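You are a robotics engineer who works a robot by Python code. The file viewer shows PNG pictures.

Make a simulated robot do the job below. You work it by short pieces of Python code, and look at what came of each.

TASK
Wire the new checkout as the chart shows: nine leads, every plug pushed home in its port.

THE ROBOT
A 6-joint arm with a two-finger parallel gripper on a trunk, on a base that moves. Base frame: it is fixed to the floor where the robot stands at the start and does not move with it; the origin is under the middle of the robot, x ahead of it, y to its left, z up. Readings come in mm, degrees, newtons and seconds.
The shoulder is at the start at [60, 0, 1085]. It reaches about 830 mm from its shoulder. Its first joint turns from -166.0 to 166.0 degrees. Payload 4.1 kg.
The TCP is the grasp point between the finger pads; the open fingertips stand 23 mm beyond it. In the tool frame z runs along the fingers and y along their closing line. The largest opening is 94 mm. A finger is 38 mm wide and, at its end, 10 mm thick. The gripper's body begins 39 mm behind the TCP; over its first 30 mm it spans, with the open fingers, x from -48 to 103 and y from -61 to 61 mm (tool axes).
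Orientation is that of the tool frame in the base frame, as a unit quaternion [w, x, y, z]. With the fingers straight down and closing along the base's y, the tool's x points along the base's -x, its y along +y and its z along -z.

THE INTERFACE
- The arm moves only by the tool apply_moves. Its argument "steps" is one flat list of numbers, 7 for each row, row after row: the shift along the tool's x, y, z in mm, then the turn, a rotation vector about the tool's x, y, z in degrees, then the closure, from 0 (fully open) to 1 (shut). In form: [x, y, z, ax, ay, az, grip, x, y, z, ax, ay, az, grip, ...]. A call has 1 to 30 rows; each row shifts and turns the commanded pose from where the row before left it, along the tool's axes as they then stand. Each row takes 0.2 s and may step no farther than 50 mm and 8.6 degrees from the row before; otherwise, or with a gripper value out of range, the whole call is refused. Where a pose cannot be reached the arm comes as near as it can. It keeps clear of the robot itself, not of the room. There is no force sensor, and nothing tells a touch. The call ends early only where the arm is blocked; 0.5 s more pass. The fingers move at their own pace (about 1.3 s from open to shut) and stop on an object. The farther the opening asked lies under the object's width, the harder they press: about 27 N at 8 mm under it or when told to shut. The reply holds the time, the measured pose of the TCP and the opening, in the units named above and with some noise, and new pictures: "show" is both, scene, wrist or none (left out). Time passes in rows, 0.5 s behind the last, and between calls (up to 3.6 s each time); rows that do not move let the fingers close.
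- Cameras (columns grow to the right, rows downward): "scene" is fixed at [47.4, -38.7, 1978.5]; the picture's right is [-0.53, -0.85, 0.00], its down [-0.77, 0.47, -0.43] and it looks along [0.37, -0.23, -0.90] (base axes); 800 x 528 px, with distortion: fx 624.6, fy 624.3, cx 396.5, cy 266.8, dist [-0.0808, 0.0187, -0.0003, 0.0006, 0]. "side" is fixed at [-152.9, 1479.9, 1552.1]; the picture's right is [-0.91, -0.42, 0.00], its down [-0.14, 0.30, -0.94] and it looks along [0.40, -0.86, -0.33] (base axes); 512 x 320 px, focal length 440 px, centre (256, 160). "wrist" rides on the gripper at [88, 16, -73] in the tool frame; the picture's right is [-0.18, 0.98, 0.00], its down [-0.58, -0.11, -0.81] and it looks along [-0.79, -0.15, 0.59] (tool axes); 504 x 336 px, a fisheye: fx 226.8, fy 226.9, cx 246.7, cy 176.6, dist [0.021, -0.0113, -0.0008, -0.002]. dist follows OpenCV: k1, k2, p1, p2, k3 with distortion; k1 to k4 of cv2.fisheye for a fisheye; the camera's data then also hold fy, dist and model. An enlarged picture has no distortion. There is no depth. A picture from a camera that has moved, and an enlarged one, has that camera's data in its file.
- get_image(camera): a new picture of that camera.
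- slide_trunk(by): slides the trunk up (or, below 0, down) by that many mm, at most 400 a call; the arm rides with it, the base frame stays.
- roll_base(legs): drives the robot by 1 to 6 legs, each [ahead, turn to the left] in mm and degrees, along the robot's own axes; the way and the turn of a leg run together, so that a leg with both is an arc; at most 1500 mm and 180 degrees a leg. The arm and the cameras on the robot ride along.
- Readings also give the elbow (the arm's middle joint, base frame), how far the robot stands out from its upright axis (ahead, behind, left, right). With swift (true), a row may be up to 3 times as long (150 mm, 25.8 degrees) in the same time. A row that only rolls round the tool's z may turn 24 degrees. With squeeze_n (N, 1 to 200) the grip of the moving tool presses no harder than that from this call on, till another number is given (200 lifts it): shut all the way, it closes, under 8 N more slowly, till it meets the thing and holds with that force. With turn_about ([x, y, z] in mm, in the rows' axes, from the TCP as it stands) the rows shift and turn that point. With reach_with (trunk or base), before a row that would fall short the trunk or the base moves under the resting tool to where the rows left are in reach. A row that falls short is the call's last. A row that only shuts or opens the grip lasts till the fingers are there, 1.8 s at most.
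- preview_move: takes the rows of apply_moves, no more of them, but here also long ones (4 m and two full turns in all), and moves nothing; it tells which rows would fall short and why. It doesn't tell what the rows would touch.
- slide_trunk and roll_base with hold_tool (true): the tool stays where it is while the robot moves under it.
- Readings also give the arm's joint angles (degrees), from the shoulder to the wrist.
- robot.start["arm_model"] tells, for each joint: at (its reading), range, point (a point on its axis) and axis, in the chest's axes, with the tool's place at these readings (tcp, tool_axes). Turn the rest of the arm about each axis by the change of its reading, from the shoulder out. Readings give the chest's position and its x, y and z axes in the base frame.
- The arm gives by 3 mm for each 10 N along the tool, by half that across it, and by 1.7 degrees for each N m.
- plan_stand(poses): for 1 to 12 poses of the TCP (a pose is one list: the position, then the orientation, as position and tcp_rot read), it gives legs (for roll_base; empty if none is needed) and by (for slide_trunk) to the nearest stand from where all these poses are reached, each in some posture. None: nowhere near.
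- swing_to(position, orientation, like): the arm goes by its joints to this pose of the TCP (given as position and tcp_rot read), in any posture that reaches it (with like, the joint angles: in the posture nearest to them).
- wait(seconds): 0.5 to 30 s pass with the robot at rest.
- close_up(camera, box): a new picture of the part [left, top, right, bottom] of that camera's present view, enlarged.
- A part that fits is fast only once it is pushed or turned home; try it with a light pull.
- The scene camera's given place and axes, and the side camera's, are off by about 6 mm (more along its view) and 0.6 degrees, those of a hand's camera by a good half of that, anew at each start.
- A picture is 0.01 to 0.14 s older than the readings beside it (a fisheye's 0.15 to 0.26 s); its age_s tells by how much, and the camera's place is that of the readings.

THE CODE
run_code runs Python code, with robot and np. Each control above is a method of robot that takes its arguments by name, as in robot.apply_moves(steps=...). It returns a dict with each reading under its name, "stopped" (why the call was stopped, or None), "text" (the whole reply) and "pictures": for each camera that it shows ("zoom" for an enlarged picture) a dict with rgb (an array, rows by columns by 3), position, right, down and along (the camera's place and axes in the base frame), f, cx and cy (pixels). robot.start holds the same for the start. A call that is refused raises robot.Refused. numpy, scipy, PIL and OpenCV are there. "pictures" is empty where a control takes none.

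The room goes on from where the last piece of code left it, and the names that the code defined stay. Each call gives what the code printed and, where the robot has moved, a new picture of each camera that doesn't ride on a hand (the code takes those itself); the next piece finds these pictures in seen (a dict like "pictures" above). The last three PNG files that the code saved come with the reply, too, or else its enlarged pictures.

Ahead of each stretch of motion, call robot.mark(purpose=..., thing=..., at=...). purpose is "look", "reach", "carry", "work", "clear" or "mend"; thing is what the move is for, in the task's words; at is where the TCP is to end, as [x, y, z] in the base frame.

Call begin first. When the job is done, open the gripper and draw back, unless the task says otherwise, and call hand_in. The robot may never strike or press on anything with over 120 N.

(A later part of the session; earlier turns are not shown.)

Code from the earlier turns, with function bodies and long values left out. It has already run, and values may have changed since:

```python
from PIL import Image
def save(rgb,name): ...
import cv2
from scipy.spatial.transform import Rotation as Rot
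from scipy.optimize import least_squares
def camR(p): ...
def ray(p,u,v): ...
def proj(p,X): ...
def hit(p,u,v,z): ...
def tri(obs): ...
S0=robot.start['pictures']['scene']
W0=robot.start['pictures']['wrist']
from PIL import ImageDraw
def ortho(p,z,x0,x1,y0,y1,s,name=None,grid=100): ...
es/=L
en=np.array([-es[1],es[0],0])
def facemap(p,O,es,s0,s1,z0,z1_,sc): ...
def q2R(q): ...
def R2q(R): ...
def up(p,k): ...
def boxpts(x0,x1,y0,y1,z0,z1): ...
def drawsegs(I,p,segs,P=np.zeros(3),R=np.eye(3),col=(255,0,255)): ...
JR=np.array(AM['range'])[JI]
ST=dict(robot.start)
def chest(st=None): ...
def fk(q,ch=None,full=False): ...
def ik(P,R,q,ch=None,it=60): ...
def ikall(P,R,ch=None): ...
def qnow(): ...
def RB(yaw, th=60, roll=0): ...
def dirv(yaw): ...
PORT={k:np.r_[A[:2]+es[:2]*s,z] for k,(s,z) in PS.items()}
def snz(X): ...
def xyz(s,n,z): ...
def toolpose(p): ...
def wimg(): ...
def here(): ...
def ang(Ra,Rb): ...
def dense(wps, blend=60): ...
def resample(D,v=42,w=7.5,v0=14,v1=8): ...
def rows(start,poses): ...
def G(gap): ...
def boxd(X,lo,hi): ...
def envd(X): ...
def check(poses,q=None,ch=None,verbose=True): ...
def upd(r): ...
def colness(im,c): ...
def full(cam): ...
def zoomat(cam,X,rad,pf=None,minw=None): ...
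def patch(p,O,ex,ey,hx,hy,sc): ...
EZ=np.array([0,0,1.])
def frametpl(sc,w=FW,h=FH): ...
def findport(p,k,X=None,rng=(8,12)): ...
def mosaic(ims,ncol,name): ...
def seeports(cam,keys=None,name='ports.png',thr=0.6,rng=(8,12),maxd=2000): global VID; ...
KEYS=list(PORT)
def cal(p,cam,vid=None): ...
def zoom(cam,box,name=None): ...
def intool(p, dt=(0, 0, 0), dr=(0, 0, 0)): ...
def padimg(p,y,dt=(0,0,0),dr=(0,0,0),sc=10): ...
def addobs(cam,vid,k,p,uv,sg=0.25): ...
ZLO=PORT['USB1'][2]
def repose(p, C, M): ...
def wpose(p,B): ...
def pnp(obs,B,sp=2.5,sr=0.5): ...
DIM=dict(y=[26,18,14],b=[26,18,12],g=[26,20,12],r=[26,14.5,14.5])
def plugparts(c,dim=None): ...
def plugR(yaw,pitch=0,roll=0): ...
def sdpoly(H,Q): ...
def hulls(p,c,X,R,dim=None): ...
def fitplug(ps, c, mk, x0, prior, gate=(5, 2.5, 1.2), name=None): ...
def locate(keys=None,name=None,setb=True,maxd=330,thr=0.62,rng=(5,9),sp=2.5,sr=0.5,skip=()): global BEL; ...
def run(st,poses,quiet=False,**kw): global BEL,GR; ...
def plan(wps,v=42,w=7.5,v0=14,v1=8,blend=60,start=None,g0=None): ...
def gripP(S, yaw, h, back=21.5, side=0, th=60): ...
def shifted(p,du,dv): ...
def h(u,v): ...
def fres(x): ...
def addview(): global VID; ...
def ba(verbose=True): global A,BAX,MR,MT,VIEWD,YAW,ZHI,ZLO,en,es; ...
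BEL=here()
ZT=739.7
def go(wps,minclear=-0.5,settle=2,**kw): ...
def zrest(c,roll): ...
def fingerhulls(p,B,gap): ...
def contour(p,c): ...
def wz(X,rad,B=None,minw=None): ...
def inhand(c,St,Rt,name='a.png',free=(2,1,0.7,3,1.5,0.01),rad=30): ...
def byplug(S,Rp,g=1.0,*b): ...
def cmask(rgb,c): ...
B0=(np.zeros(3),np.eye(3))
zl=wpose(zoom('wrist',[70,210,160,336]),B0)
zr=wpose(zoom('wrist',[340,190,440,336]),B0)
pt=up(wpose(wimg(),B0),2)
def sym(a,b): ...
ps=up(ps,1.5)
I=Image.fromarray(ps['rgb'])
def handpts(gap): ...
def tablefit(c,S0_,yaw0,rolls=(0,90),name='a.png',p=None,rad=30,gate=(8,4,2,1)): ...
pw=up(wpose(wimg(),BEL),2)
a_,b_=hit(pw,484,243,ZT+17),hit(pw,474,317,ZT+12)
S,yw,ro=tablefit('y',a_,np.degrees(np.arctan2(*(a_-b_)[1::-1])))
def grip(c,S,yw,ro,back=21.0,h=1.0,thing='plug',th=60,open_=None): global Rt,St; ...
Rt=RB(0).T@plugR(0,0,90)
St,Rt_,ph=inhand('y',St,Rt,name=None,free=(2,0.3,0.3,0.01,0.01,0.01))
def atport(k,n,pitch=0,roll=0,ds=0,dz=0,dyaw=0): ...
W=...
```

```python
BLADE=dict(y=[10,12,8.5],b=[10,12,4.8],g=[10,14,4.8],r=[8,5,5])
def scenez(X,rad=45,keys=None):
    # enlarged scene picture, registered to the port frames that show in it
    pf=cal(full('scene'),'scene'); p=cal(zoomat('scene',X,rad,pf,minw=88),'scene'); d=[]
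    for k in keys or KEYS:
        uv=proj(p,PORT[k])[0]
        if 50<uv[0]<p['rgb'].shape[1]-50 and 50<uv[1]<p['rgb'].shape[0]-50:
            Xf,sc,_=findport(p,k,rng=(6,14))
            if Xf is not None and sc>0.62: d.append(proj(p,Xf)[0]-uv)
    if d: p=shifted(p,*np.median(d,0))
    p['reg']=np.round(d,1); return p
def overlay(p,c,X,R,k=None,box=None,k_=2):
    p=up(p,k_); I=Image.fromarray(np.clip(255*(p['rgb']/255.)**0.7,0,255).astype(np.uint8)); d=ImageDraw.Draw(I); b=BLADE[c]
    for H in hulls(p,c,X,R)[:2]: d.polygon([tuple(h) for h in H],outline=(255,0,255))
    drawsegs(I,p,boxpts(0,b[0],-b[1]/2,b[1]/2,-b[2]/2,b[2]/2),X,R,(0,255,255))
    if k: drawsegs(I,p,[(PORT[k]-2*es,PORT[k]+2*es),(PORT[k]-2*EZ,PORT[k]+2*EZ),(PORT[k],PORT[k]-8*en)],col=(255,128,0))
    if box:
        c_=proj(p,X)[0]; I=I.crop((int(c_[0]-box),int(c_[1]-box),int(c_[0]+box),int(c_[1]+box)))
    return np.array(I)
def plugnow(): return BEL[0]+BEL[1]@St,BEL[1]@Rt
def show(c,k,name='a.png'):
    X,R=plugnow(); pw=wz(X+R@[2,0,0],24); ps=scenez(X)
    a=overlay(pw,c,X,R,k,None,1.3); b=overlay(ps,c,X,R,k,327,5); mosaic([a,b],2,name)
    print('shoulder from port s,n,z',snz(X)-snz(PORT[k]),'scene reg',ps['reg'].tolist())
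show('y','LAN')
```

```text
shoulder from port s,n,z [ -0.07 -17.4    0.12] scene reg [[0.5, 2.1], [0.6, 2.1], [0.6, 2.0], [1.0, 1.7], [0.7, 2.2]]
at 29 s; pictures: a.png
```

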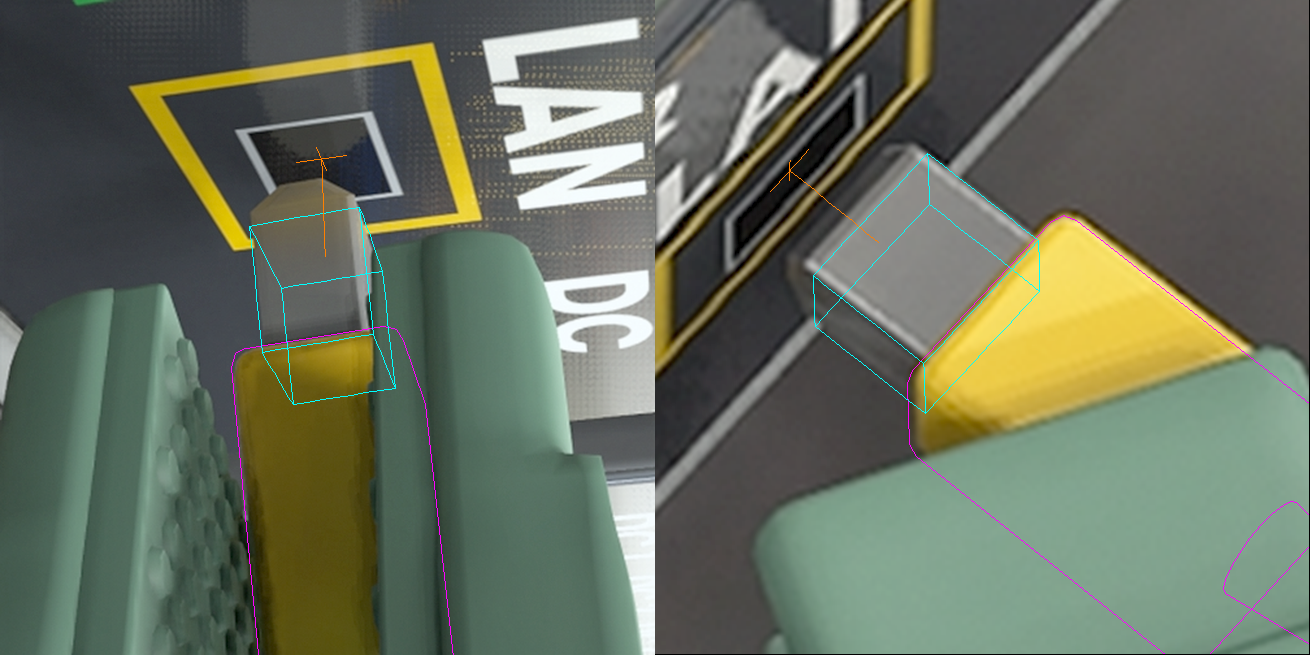

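```python
BLADE['y']=[13,12,8.5]
W=[byplug(*atport('LAN',-13,-3.2,1.5),1.0,1),byplug(*atport('LAN',2.5,-2.8,1))]
robot.mark(purpose='work',thing='push the yellow plug home in COMPUTADOR LAN',at=list(W[-1][0]))
go(W,v=3,v0=3,v1=2,minclear=-3)
CMD=BEL; locate(rng=(7,7)); show('y','LAN'); ACT=BEL; BEL=CMD
```

```text
rows 7 clear {'table': (5.2, 6, 18), 'rack': (-2.0, 6, 35), 'chart': (268.9, 6, 35)} ikerr 0.0 margin [106.  44.  27.  27.  19.  72.] maxstep [1. 0. 0. 1. 0. 0.] end [ 55.  74. 119. 137.  96. -99.]
aim [ 392.14 -259.86  791.1 ] cam [-4.25 -2.36  1.83] read [-4.14 -2.04  1.2 ] fk [-3.8  -2.4   0.14] rot 0.69 gap 12.1 q [ 54.9  73.4 119.  137.6  96.1 -98.6] t 30.5 trunk 75.0
too few ports 0
shoulder from port s,n,z [0.   2.51 0.24] scene reg [[0.5, 2.1], [0.6, 2.0], [1.0, 1.7], [0.8, 2.0]]
at 31 s; pictures: scene, side, a.png
```

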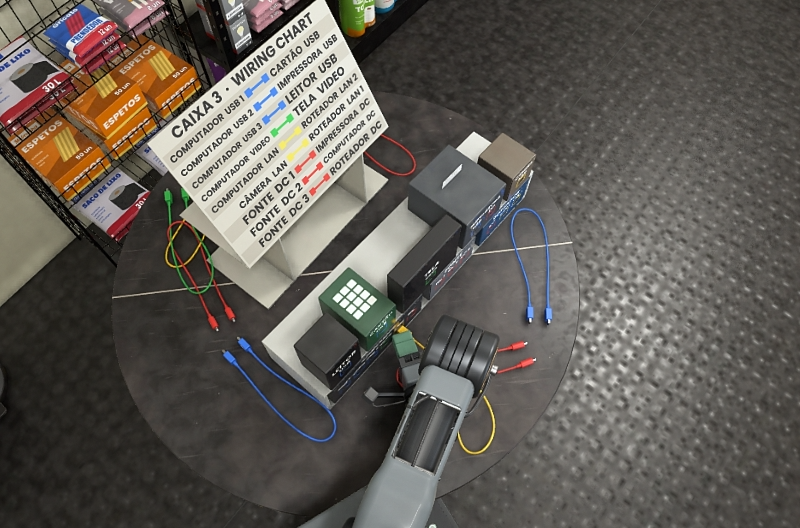

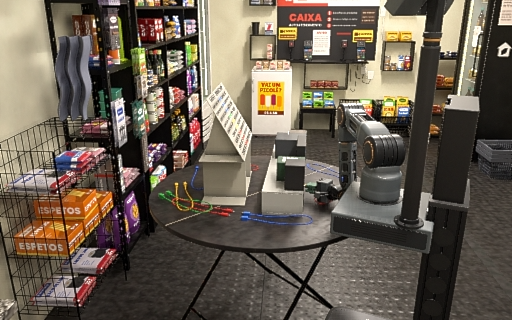

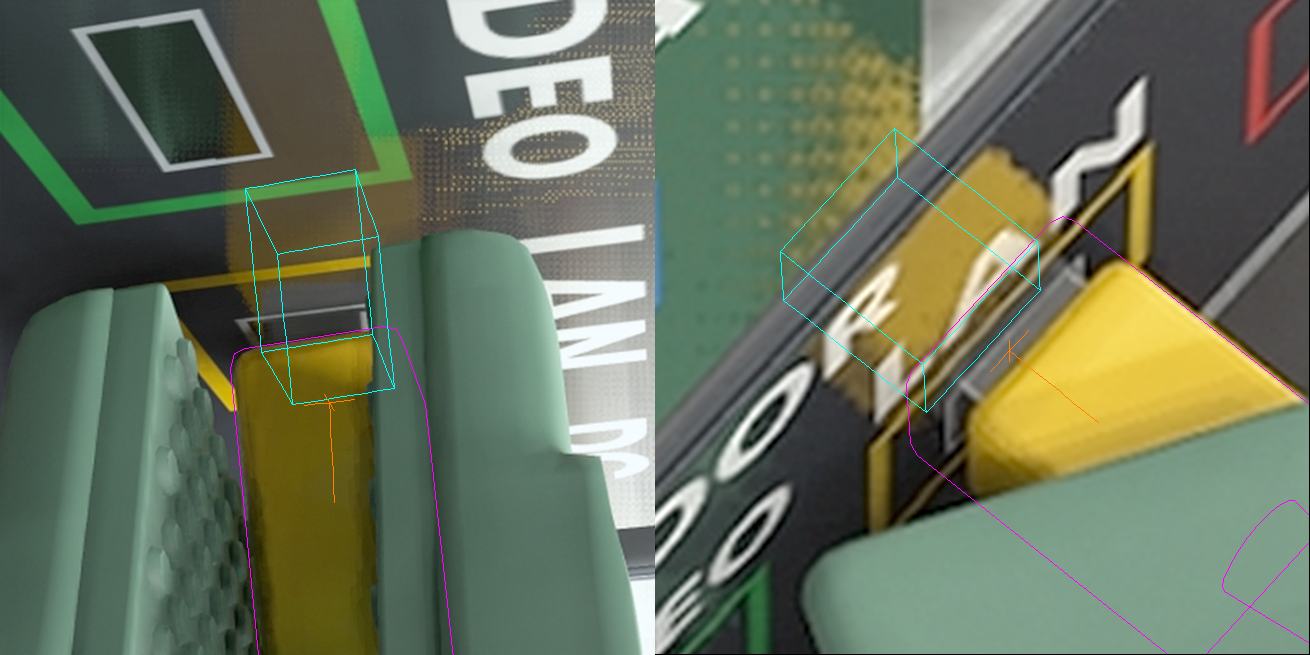

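```python
ps1=scenez(PORT['LAN']); pw1=wz(PORT['LAN']-6*en,20); rd1=np.array(ST['position'])
go([byplug(*atport('LAN',5.5,-2.2,0.5))],v=1.5,v0=1.5,v1=1.5,minclear=-6)
ps2=scenez(PORT['LAN']); pw2=wz(PORT['LAN']-9*en+3*en,20); print(snz(np.array(ST['position']))-snz(rd1))
def crop(p,X,hw,k):
    c=proj(p,X)[0].astype(int); im=p['rgb'][max(0,c[1]-hw):c[1]+hw,max(0,c[0]-hw):c[0]+hw]; return cv2.resize(im,None,fx=k,fy=k,interpolation=cv2.INTER_CUBIC)
mosaic([crop(ps1,PORT['LAN'],50,5),crop(ps2,PORT['LAN'],50,5),pw1['rgb'],pw2['rgb']],2,'a.png')
```

```text
rows 3 clear {'table': (4.0, 2, 18), 'rack': (-4.9, 2, 35), 'chart': (266.5, 2, 35)} ikerr 0.0 margin [110.  44.  28.  26.  18.  73.] maxstep [0. 0. 0. 0. 0. 0.] end [ 54.  74. 118. 138.  97. -99.]
aim [ 394.97 -258.95  790.55] cam [-4.8  -3.17  1.45] read [-5.17 -2.55  1.95] fk [-4.34 -2.22 -0.19] rot 0.83 gap 12.1 q [ 54.4  74.  118.4 137.9  96.9 -98.5] t 31.6 trunk 75.0
[0.17 1.84 0.2 ]
at 32 s; pictures: scene, side, a.png
```

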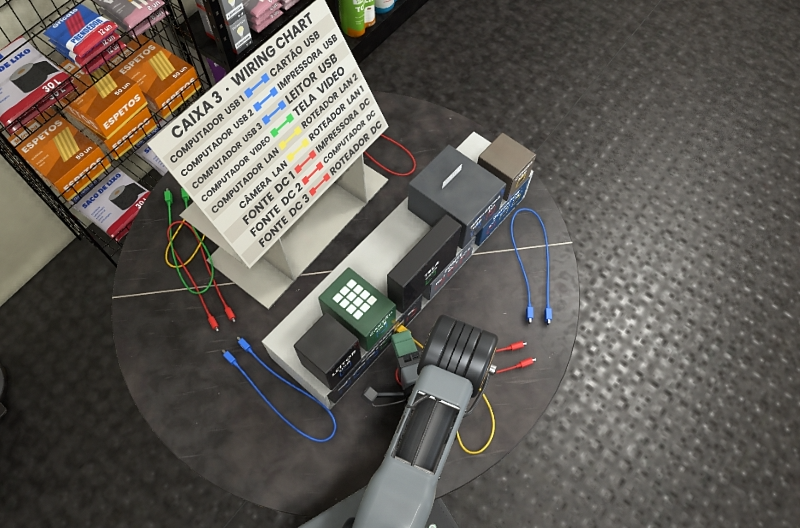

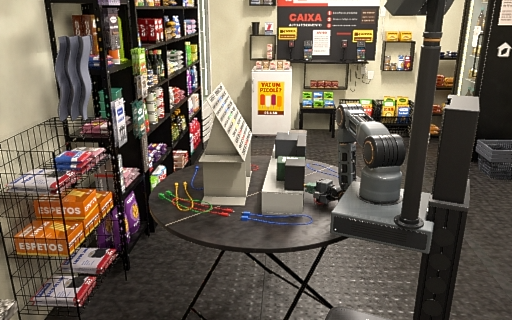

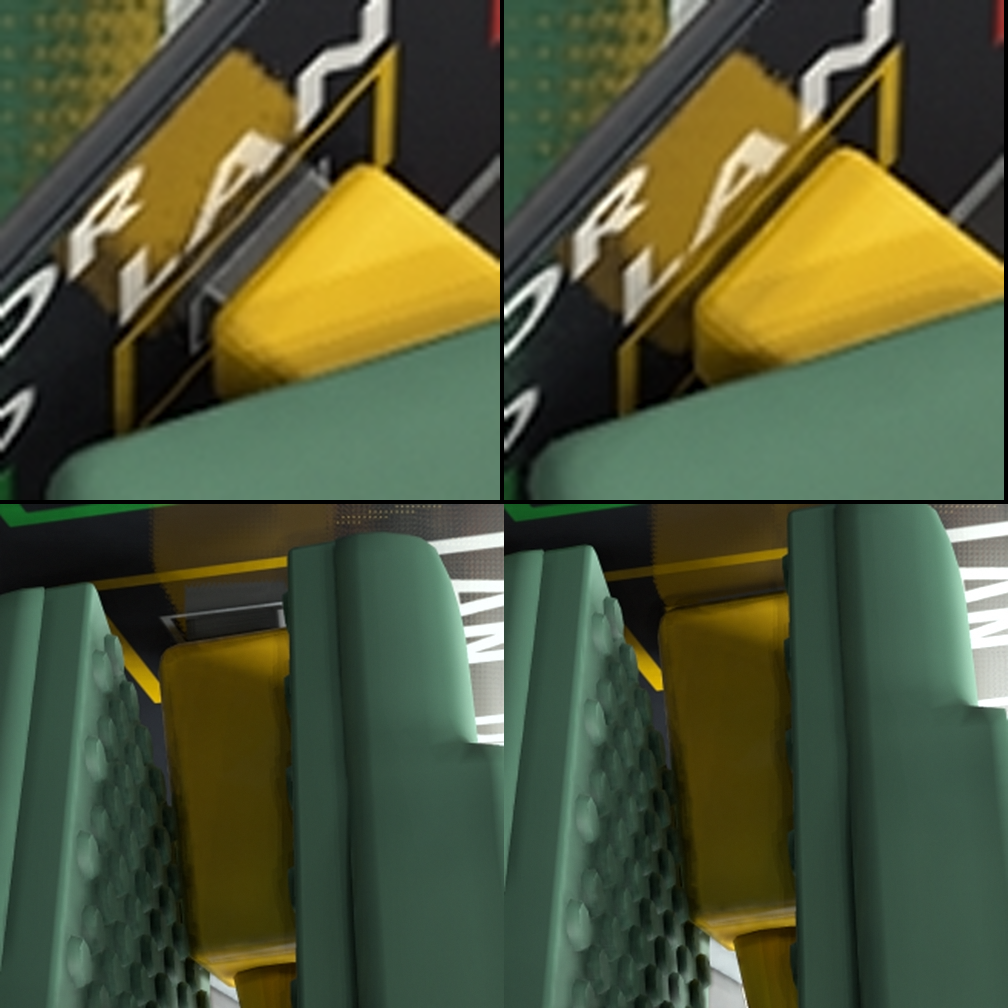

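```python
rd1=np.array(ST['position'])
go([byplug(*atport('LAN',7.5,-2.2,0.5))],v=1.5,v0=1.5,v1=1.5,minclear=-9)
ps3=scenez(PORT['LAN']); print(snz(np.array(ST['position']))-snz(rd1))
robot.mark(purpose='work',thing='light pull on the plug in COMPUTADOR LAN',at=list(byplug(*atport('LAN',-2.5,-2.2,0.5))[0]))
go([byplug(*atport('LAN',-2.5,-2.2,0.5))],v=3,v0=3,v1=1.5,minclear=-9)
ps4=scenez(PORT['LAN']); print(snz(np.array(ST['position']))-snz(rd1))
mosaic([crop(p_,PORT['LAN'],40,6) for p_ in(ps2,ps3,ps4)],3,'a.png')
```

```text
rows 2 clear {'table': (4.0, 0, 18), 'rack': (-6.9, 1, 35), 'chart': (264.7, 1, 35)} ikerr 0.0 margin [111.  44.  29.  25.  18.  73.] maxstep [0. 0. 0. 0. 0. 0.] end [ 53.  74. 118. 139.  97. -99.]
aim [ 396.87 -258.33  790.55] cam [-6.63 -3.32  0.47] read [-6.97 -3.17  1.55] fk [-6.47 -2.03 -0.56] rot 0.76 gap 12.1 q [ 54.4  74.3 118.2 137.9  97.1 -98.4] t 32.6 trunk 75.0
[ 0.03  0.1  -0.4 ]
rows 4 clear {'table': (4.0, 0, 18), 'rack': (-4.1, 0, 35), 'chart': (267.3, 0, 35)} ikerr 0.0 margin [109.  44.  29.  26.  18.  73.] maxstep [1. 0. 0. 1. 0. 0.] end [ 55.  74. 118. 137.  97. -99.]
aim [ 387.36 -261.4   790.55] cam [ 1.81 -1.84  0.59] read [1.64 0.2  0.25] fk [ 3.59 -1.    0.32] rot 0.63 gap 12.1 q [ 55.4  74.  118.  135.9  96.5 -98.6] t 33.9 trunk 75.0
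[-0.53 -0.67 -1.7 ]
at 34 s; pictures: scene, side, a.png
```

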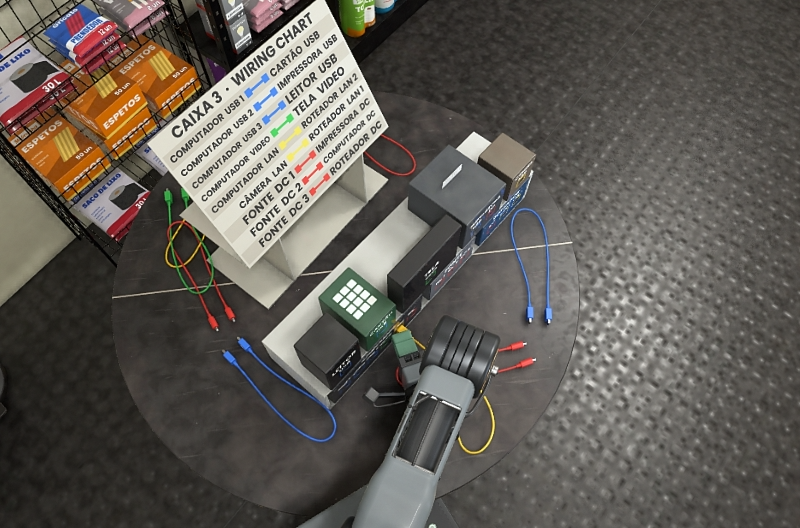

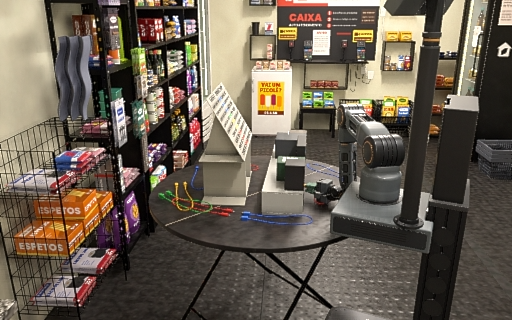

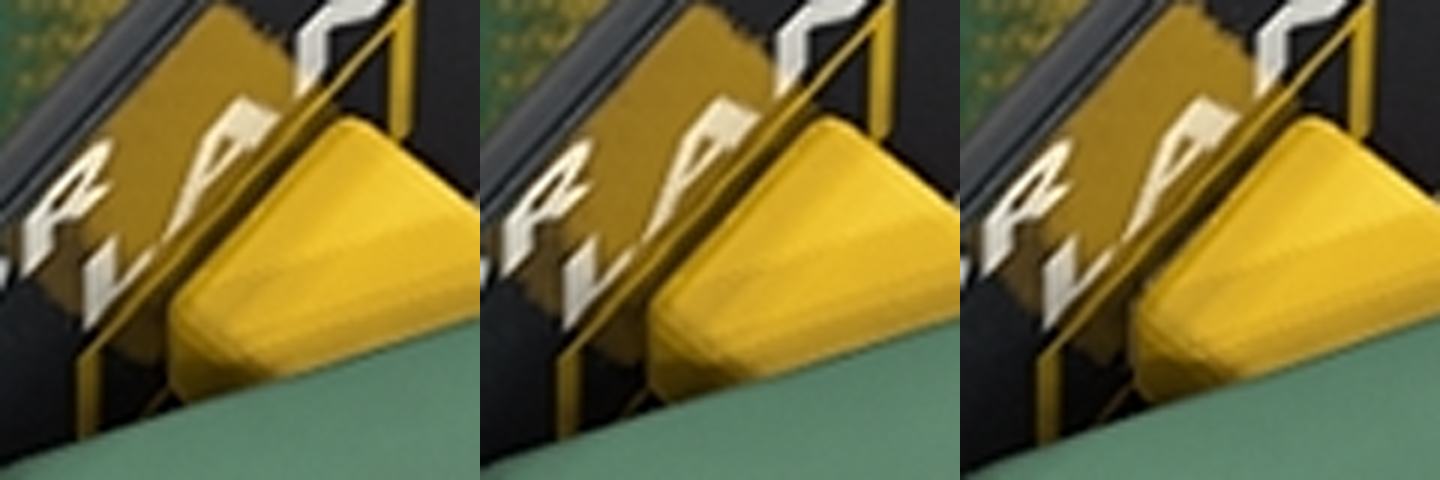

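```python
DONE=['LAN']
def release_rolled(k,c,side=-1,pitch=-2.2):
    # side -1: hand lies to the left of the plug
    g=G(DIM[c][2]+9); P,R,_=byplug(*atport(k,-1.2,pitch,0))
    robot.mark(purpose='clear',thing='let go of the plug in '+k,at=list(P+side*24*es-14*en+[0,0,3]))
    run(BEL,[(P,R,G(DIM[c][2]+1)),(P,R,g)],quiet=True)
    return [(P+side*24*es-14*en+[0,0,3],R,g,10)]
W=release_rolled('LAN','y')
S2=np.array([368,-384,ZT+8.5]); Pn=gripP(S2,-15,55)
W+=[(xyz(195,-85,ZT+125),RB(8,60,-50),G(26),45),(Pn+[-10,15,25],RB(-10,60,-8),G(32),25),(Pn,RB(-15),G(32))]
st,poses=plan(W,v=35,w=8,v0=7); check(poses)
run(st,poses[:3],quiet=True) if False else None
robot.mark(purpose='reach',thing='front yellow LAN lead, second plug',at=list(Pn))
go(W,v=35,w=8,v0=7,minclear=-1)
locate(skip=DONE)
save(up(wimg(),2)['rgb'],'a.png')
```

```text
rows 15 clear {'table': (4.9, 0, 18), 'rack': (8.1, 0, 35), 'chart': (272.8, 0, 35)} ikerr 0.0 margin [94. 44. 12. 28. 16. 71.] maxstep [ 1.  5.  4.  3.  6. 10.] end [ 69.  54. 118. 121.  55.   8.]
rows 15 clear {'table': (4.9, 0, 18), 'rack': (8.1, 0, 35), 'chart': (272.8, 0, 35)} ikerr 0.0 margin [94. 44. 12. 28. 16. 71.] maxstep [ 1.  5.  4.  3.  6. 10.] end [ 69.  54. 118. 121.  55.   8.]
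aim [ 337.17 -375.74  822.65] cam [ 1.47 -1.69 -0.43] read [ 1.33 -1.26  0.85] fk [ 1.89 -2.13 -0.8 ] rot 0.68 gap 31.8 q [ 69.   54.  116.8 120.4  54.8   9.7] t 38.3 trunk 75.0
locate 6 shift s,n,z [ 1.73 -0.51  0.18] rot [0.43 0.14 0.25] res 0.06 0.08 sd [0.34 0.17 0.95]
at 38 s; pictures: scene, side, a.png
```

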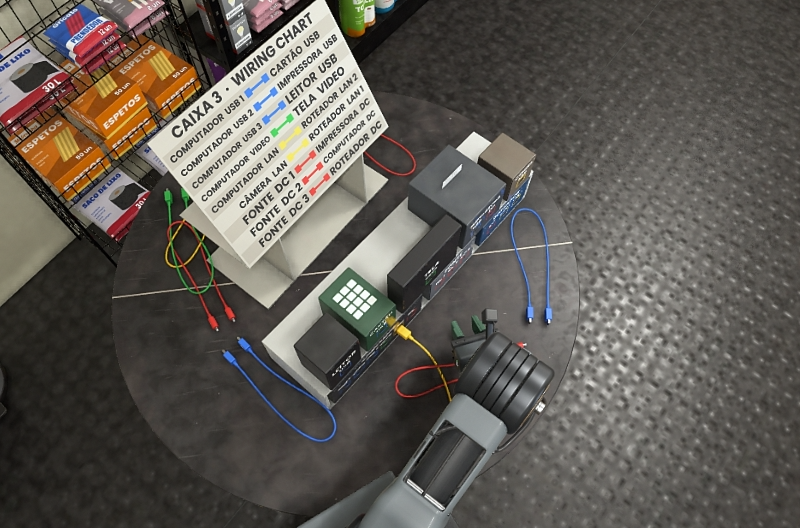

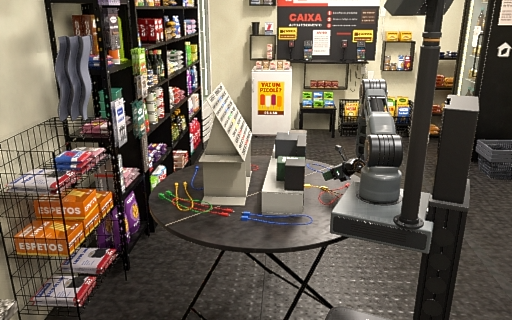

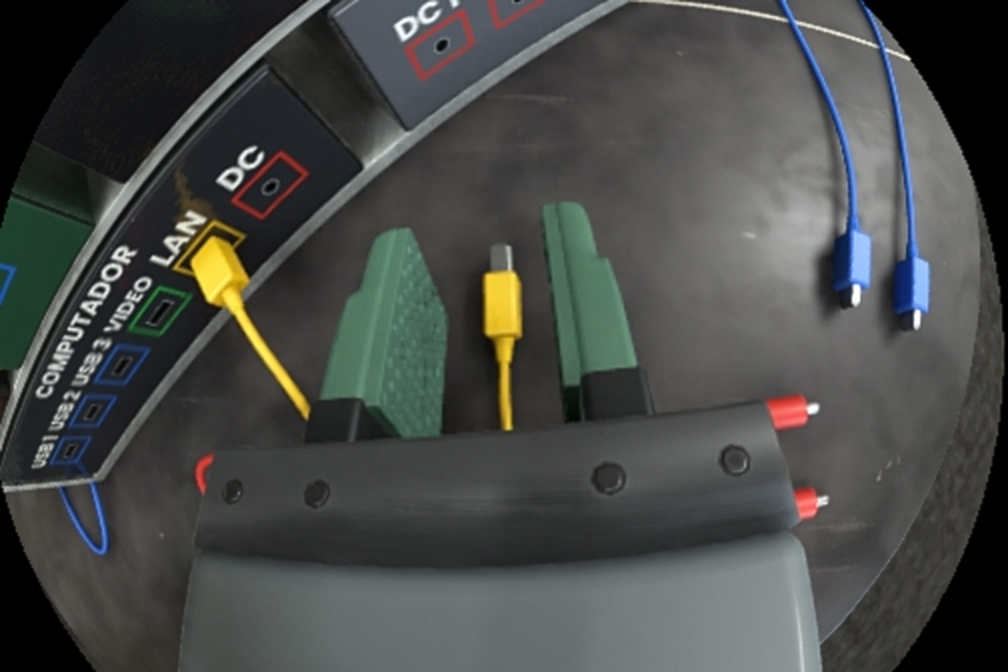

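```python
pl=up(zoom('side',[160,215,420,320]),2); save(np.clip(255*(pl['rgb']/255.)**0.6,0,255),'a.png')
pw=up(W0,4); im=np.clip(255*(pw['rgb']/255.)**0.55,0,255)[:500,300:1300]; save(im,'b.png')
pf=cal(full('scene'),'scene')
E=np.array([hit(pf,*uv,ZT) for uv in[(112,297),(122,250),(130,375),(180,455),(230,492),(420,503),(500,460),(550,385),(578,300),(573,243),(550,195),(450,110)]])
s=least_squares(lambda x:np.linalg.norm(E[:,:2]-x[:2],axis=1)-x[2],[600,-255,500],loss='soft_l1'); print(s.x,s.fun); TC=s.x[:2]
ps=cal(zoom('scene',[380,440,513,528]),'scene'); save(np.clip(255*(ps['rgb']/255.)**0.6,0,255),'c.png')
```

```text
[ 620.25 -251.93  516.52] [  2.51   0.2  -11.67  -4.05   0.72   0.44   2.89 -13.66  -1.22   4.31  -0.04  -0.26]
at 38 s; pictures: a.png, b.png, c.png
```

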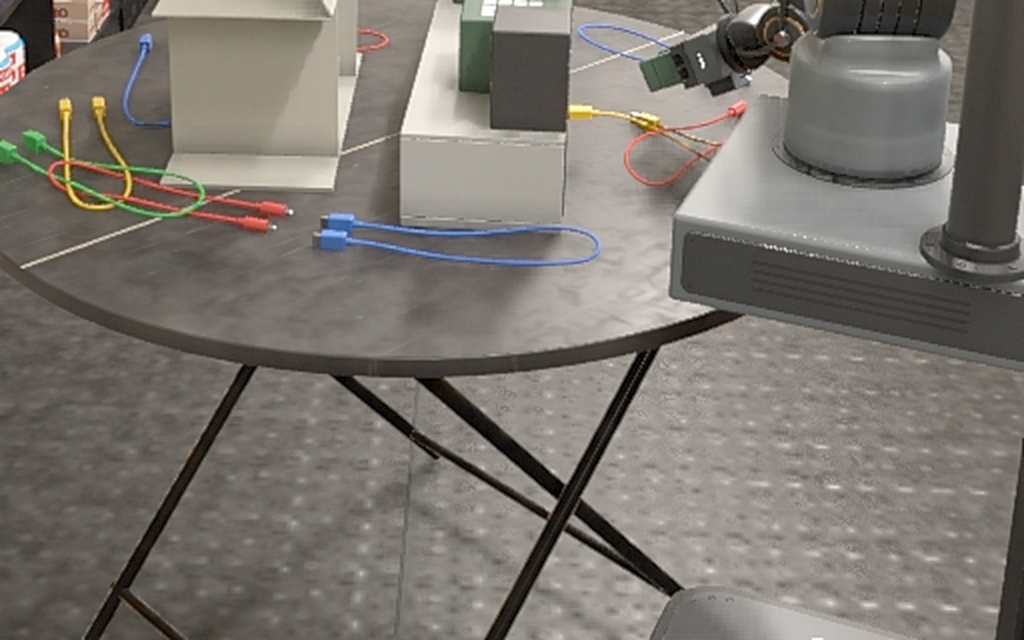

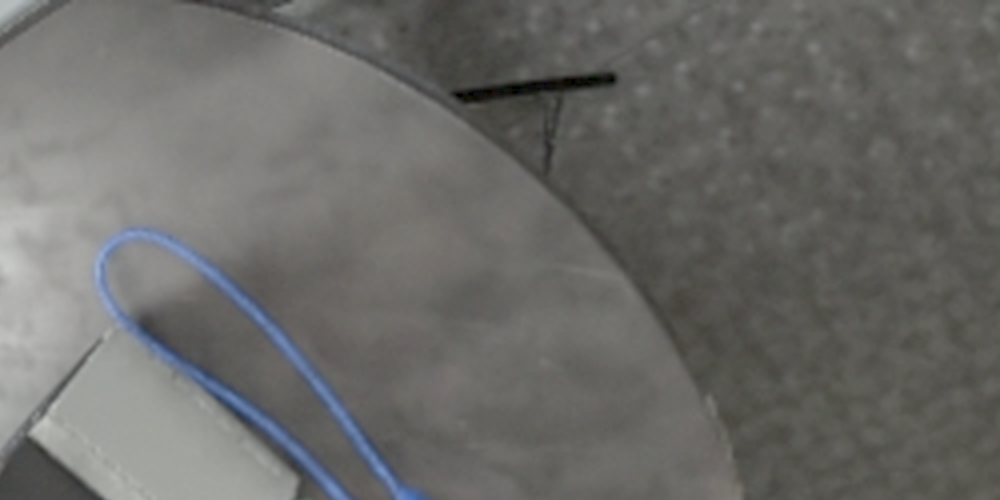

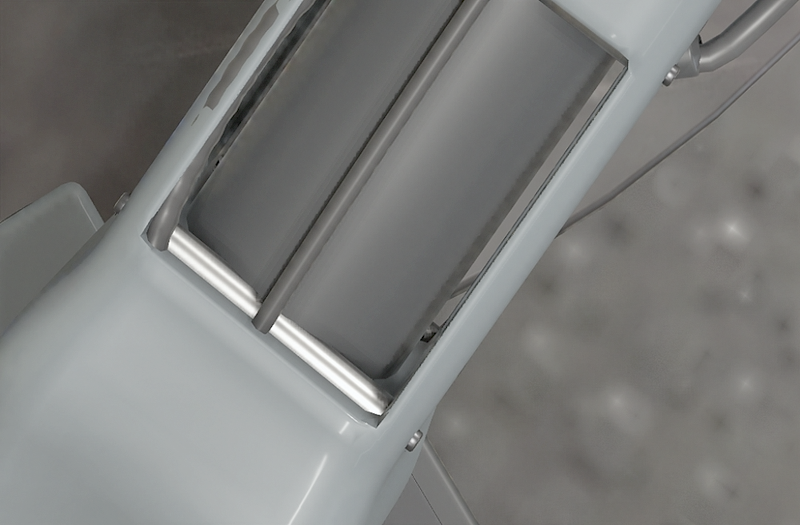

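```python
f1=hit(pw,300+612,78,0); f2=hit(pl,437,457,0); print('foot near-left',f1,'far-right',f2)
for n,uv,z in [('joint left',(120,590),70),('joint left',(120,590),90),('joint right',(413,435),70),('joint right',(413,435),90),('base corner',(700,589),250),('base corner',(700,589),300),('base corner',(700,589),200),('leg end',(680,588),80)]:
    print(n,z,hit(pl,*uv,z))
for z in(70,90): print(hit(pw,300+550,95,z),hit(pw,300+548,172,z))
for z in(200,250,300): print(hit(S0,441,497,z),hit(S0,457,527,z))
print(np.linalg.norm(f1[:2]-TC),np.degrees(np.arctan2(*(f1[:2]-TC)[::-1])),np.linalg.norm(f2[:2]-TC),np.degrees(np.arctan2(*(f2[:2]-TC)[::-1])))
for z in(850,880,915): print('platform',z,hit(S0,391,471,z),hit(pl,678,213,z),hit(pl,672,297,z),hit(pl,760,96,z))
save(np.clip(255*(up(S0,2)['rgb'][880:,600:1100]/255.)**0.6,0,255),'a.png')
```

```text
foot near-left [487.45 155.57   0.  ] far-right [ 747.38 -682.22    0.  ]
joint left 70 [ 968.17 -122.     70.  ]
joint left 90 [ 953.04 -100.39   90.  ]
joint right 70 [ 763.24 -623.62   70.  ]
joint right 90 [ 750.88 -595.23   90.  ]
base corner 250 [ 217.33 -214.18  250.  ]
base corner 300 [ 203.11 -149.12  300.  ]
base corner 200 [ 231.54 -279.23  200.  ]
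leg end 80 [ 290.22 -426.24   80.  ]
[475.45  86.66  70.  ] [576.59  57.24  70.  ]
[470.7   90.51  90.  ] [570.06  61.62  90.  ]
[ 123.02 -227.42  200.  ] [  36.03 -221.19  200.  ]
[ 120.9  -222.11  250.  ] [  36.35 -216.06  250.  ]
[ 118.77 -216.81  300.  ] [  36.67 -210.93  300.  ]
428.5990407758649 108.05021748783184 448.67177363197084 -73.53987473942571
platform 850 [ 177.95 -108.34  850.  ] [206.71  43.29 850.  ] [167.49 202.54 850.  ] [ 204.86 -277.2   850.  ]
platform 880 [ 174.48 -106.49  880.  ] [191.34 104.68 880.  ] [153.8  257.12 880.  ] [ 189.58 -202.12  880.  ]
platform 915 [ 170.43 -104.33  915.  ] [173.42 176.29 915.  ] [137.83 320.8  915.  ] [ 171.74 -114.53  915.  ]
at 38 s; pictures: a.png
```

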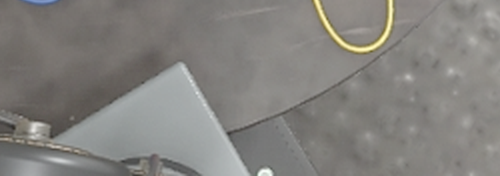

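```python
def guess(uv_sh,uv_tail,k=2,z=15):
    pw=up(wpose(wimg(),BEL),k); a_,b_=hit(pw,*uv_sh,ZT+z),hit(pw,*uv_tail,ZT+z-4); return a_,np.degrees(np.arctan2(*(a_-b_)[1::-1]))
S,yw,ro=tablefit('y',*guess((502,272),(504,345)))
grip('y',S,yw,ro,back=22,thing='front yellow LAN lead, second plug')
def hold(c,name='b.png'):
    global St
    St,_,ph=inhand(c,St,Rt,name=name,free=(2,0.3,0.3,0.01,0.01,0.01))
hold('y')
W=[byplug(S+[0,-5,55],plugR(-8,0,90),1.0,35),byplug(xyz(400,-75,ZT+105),plugR(18,0,75))]
robot.mark(purpose='carry',thing='yellow plug to ROTEADOR LAN 2',at=list(byplug(*atport('LAN2',-17,-3.5,2))[0]))
go(W,v=30,w=8,settle=0)
```

```text
roll 0 [ 372.14 -383.91  -22.12] err 0.27 288
roll 90 [ 371.71 -382.12  -19.78] err 0.15 425
rows 6 clear {'table': (1.0, 5, 0), 'rack': (72.9, 3, 9), 'chart': (333.5, 0, 9)} ikerr 0.0 margin [ 95.  55.  30.  32.  57. 164.] maxstep [1. 2. 1. 4. 1. 2.] end [ 67.  63. 114. 132.  58.   2.]
aim [ 341.2  -371.15  768.65] cam [0.91 0.04 0.8 ] read [ 1.   -0.25  2.05] fk [ 1.98 -1.31  0.98] rot 0.35 gap 25.0 q [ 66.7  63.2 113.9 131.8  58.4   2.4] t 40.4 trunk 75.0
aim [ 341.2  -371.15  768.65] cam [ 0.9  -0.04  0.7 ] read [ 1.   -0.35  1.85] fk [ 1.61 -0.77 -0.08] rot 0.35 gap 12.2 q [ 66.7  63.3 113.9 131.8  58.3   2.4] t 41.6 trunk 75.0
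in hand: fwd,left,up,yaw,pitch,roll [ 0.01  0.23 -1.81 -0.   -0.    0.  ] err 0.18 208 shoulder [ 32.43   0.23 -22.26]
rows 7 clear {'table': (20.2, 0, 0), 'rack': (78.0, 6, 9), 'chart': (322.1, 6, 35)} ikerr 0.0 margin [ 92.  55.  33.  39.  52. 145.] maxstep [ 2.  4.  9. 11.  2.  6.] end [72. 63. 79. 77. 63. 27.]
aim [ 379.69 -480.79  866.26] cam [ 2.11 -0.83 -0.57] read [ 1.61  1.29 -0.16] fk [ 2.34 -0.56 -1.17] rot 0.50 gap 12.2 q [71.6 63.2 78.5 78.  62.3 26.2] t 43.5 trunk 75.0
at 43 s; pictures: scene, side, a.png, b.png
```

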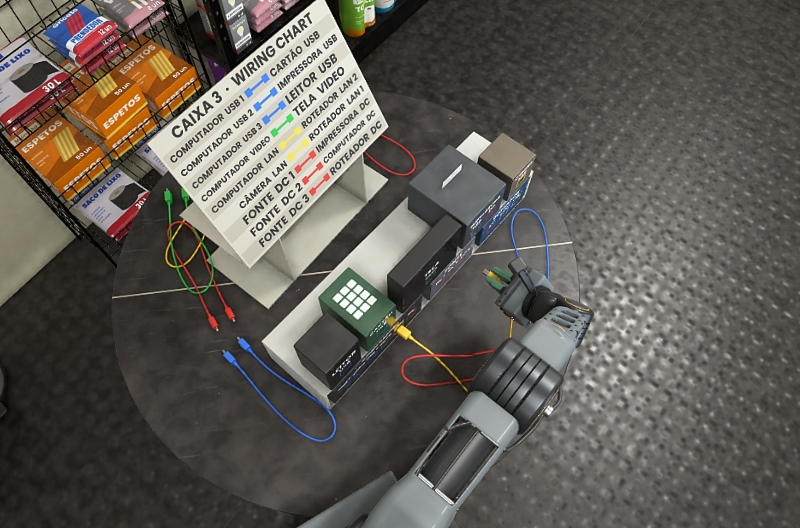

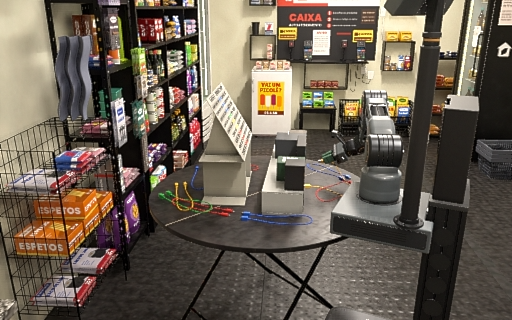

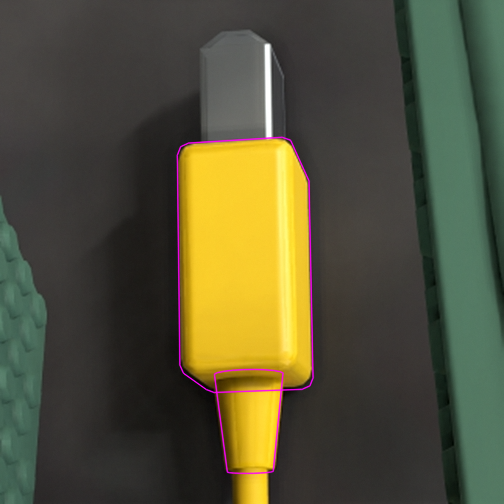

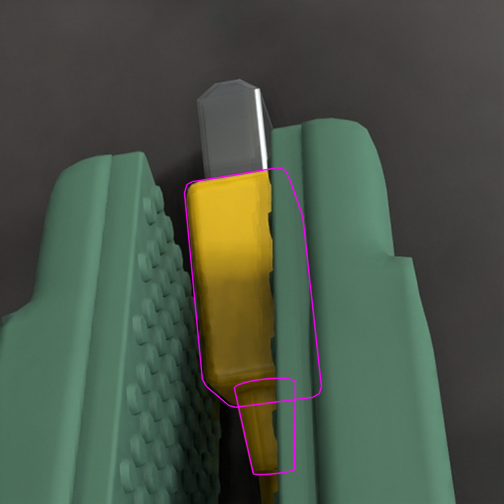

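```python
from scipy.optimize import minimize
FEET=np.array([(244,-477),(499,153),(996,-30),(741,-680.)])
RIM=np.array([(sx*a,sy*b) for sx in(-1,1) for sy in(-1,1) for a,b in[(255,0),(255,110),(255,220),(225,250),(150,268),(75,268),(0,268)]],float)
def bpose(): return np.array(ST['robot x, y, heading'],float)
def bsim(b,legs,step=25):
    out=[np.array(b,float)]
    for d,t in legs:
        n=int(max(abs(d)/step,abs(t)/5,1))+1
        for i in range(n):
            x,y,h=out[-1]; hm=np.radians(h+t/n/2); out.append(np.array([x+d/n*np.cos(hm),y+d/n*np.sin(hm),h+t/n]))
    return np.array(out)
def bclear(b):
    c,s=np.cos(np.radians(b[2])),np.sin(np.radians(b[2])); M=np.array([[c,-s],[s,c]])
    d1=sdpoly(FEET,b[:2]+RIM@M.T).min(); F=(FEET-b[:2])@M; d2=boxd(F,(-255,-268),(255,268)).min()
    col=b[:2]+np.array([(-80,-70),(-80,70),(-210,-70),(-210,70)])@M.T; d3=np.linalg.norm(col-TC,axis=1).min()-517
    return min(d1,d2+8,d3)
def chestat(b,z=None): return np.array([b[0],b[1],ST['chest position'][2] if z is None else z]),Rot.from_euler('z',b[2],degrees=True).as_matrix()
def bplan(goal,x0s,clear=28,holdw=None,rmax=600):
    b0=bpose(); best=None
    for x0 in x0s:
        def cost(x):
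            legs=x.reshape(-1,2)*[10,1]; Pth=bsim(b0,legs,60); e=Pth[-1]-goal
            c=np.abs(legs[:,0]).sum()+3.5*np.abs(legs[:,1]).sum()+30*np.hypot(e[0],e[1])+60*abs(e[2])
            c+=25*max(0,clear-min(bclear(b) for b in Pth[1:]))
            if holdw is not None:
                sh=Pth[:,:2]+60*np.c_[np.cos(np.radians(Pth[:,2])),np.sin(np.radians(Pth[:,2]))]; c+=20*max(0,np.linalg.norm(sh-holdw[:2],axis=1).max()-rmax)
            return c
        r=minimize(cost,(np.array(x0,float)/[10,1]).ravel(),method='Nelder-Mead',options=dict(maxfev=1500,xatol=0.1,fatol=0.5,adaptive=True))
        legs=np.round(r.x.reshape(-1,2)*[10,1]); Pth=bsim(b0,legs); print(round(r.fun),legs.tolist(),Pth[-1],'clear',round(min(bclear(b) for b in Pth)))
        if best is None or r.fun<best[0]: best=(r.fun,legs)
    return best[1]
wr=BEL[0]-177*BEL[1][:,2]; print(wr)
legs=bplan(np.array([-60,-335,-22.]),[[[0,-100],[340,0],[0,78]],[[-80,-80],[330,0],[60,58]],[[-260,50],[0,-100],[280,30]]],holdw=wr)
q=qnow()
for b in bsim(bpose(),legs,70):
    q,e=ik(*BEL,q,chestat(b))
    if e>1 or np.min(np.minimum(q-JR[:,0],JR[:,1]-q))<5: print('!',b,q,e)
print(q)
chM=chestat([-60,-335,-22.])
for k in('LAN2','LAN1'):
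    P,R,_=byplug(*atport(k,0,-3,1)); qq,e=ik(P,R,[20,70,100,150,70,-80],chM); print(k,qq,e,fk(qq,chM,True)[3][4])
```

```text
[ 226.83 -506.37  951.75]
1976 [[-0.0, -100.0], [340.0, 0.0], [0.0, 78.0]] [ -61.51 -334.93  -22.2 ] clear -13
1351 [[-85.0, -95.0], [350.0, -0.0], [53.0, 73.0]] [ -58.19 -335.23  -22.2 ] clear 15
1748 [[-358.0, 64.0], [-0.0, -110.0], [280.0, 24.0]] [ -60.15 -335.58  -22.2 ] clear 79
[ 10.69  42.61 137.55 137.68  61.24 -17.33]
LAN2 [ 14.27  76.68  89.73 154.98  74.54 -84.94] 9.897273165945893e-05 [-0.2  -0.97  0.1 ]
LAN1 [ 10.2   74.72  98.01 159.69  80.08 -88.13] 0.00017365076090869344 [-0.21 -0.98  0.04]
at 43 s; pictures: none, as the robot has not moved
```

```python
legs=np.array([[-100,-95],[335,0],[45,73.]]); Pth=bsim(bpose(),legs); print(Pth[-1],min(bclear(b) for b in Pth))
def roll(legs,hold=False):
    global BEL
    r=robot.roll_base(legs=[[float(a),float(b)] for a,b in legs],**({'hold_tool':True} if hold else {})); upd(r)
    if r['stopped']: print('STOPPED',r['stopped'])
    r=robot.wait(seconds=0.5); upd(r); old=BEL; BEL=here()
    print('base',bpose(),'chest',ST['chest position'],'tool',BEL[0],ST['position'],fk(qnow())[0],'moved',BEL[0]-old[0],'q',qnow(),'t',ST['time'])
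roll(legs,True)
locate(skip=DONE,name='b.png',rng=(10,20),sp=5,sr=0.7)
save(up(wimg(),2)['rgb'],'a.png')
```

```text
[ -69.7  -304.04  -22.2 ] 27.907388126840008
base [ -64.9 -301.2  -20. ] chest [-65.1, -302.7, 1085.3] tool [ 385.32 -466.52  865.69] [385.5, -466.0, 867.4] [ 386.79 -467.21  868.14] moved [ 5.63 14.26 -0.58] q [ 15.6  43.5 132.8 131.7  58.8 -14.1] t 75.1
locate 13 shift s,n,z [-0.62 -0.01  0.84] rot [-0.25  0.12 -0.1 ] res 0.08 0.21 sd [0.08 0.09 0.12]
at 75 s; pictures: scene, side, b.png, a.png
```

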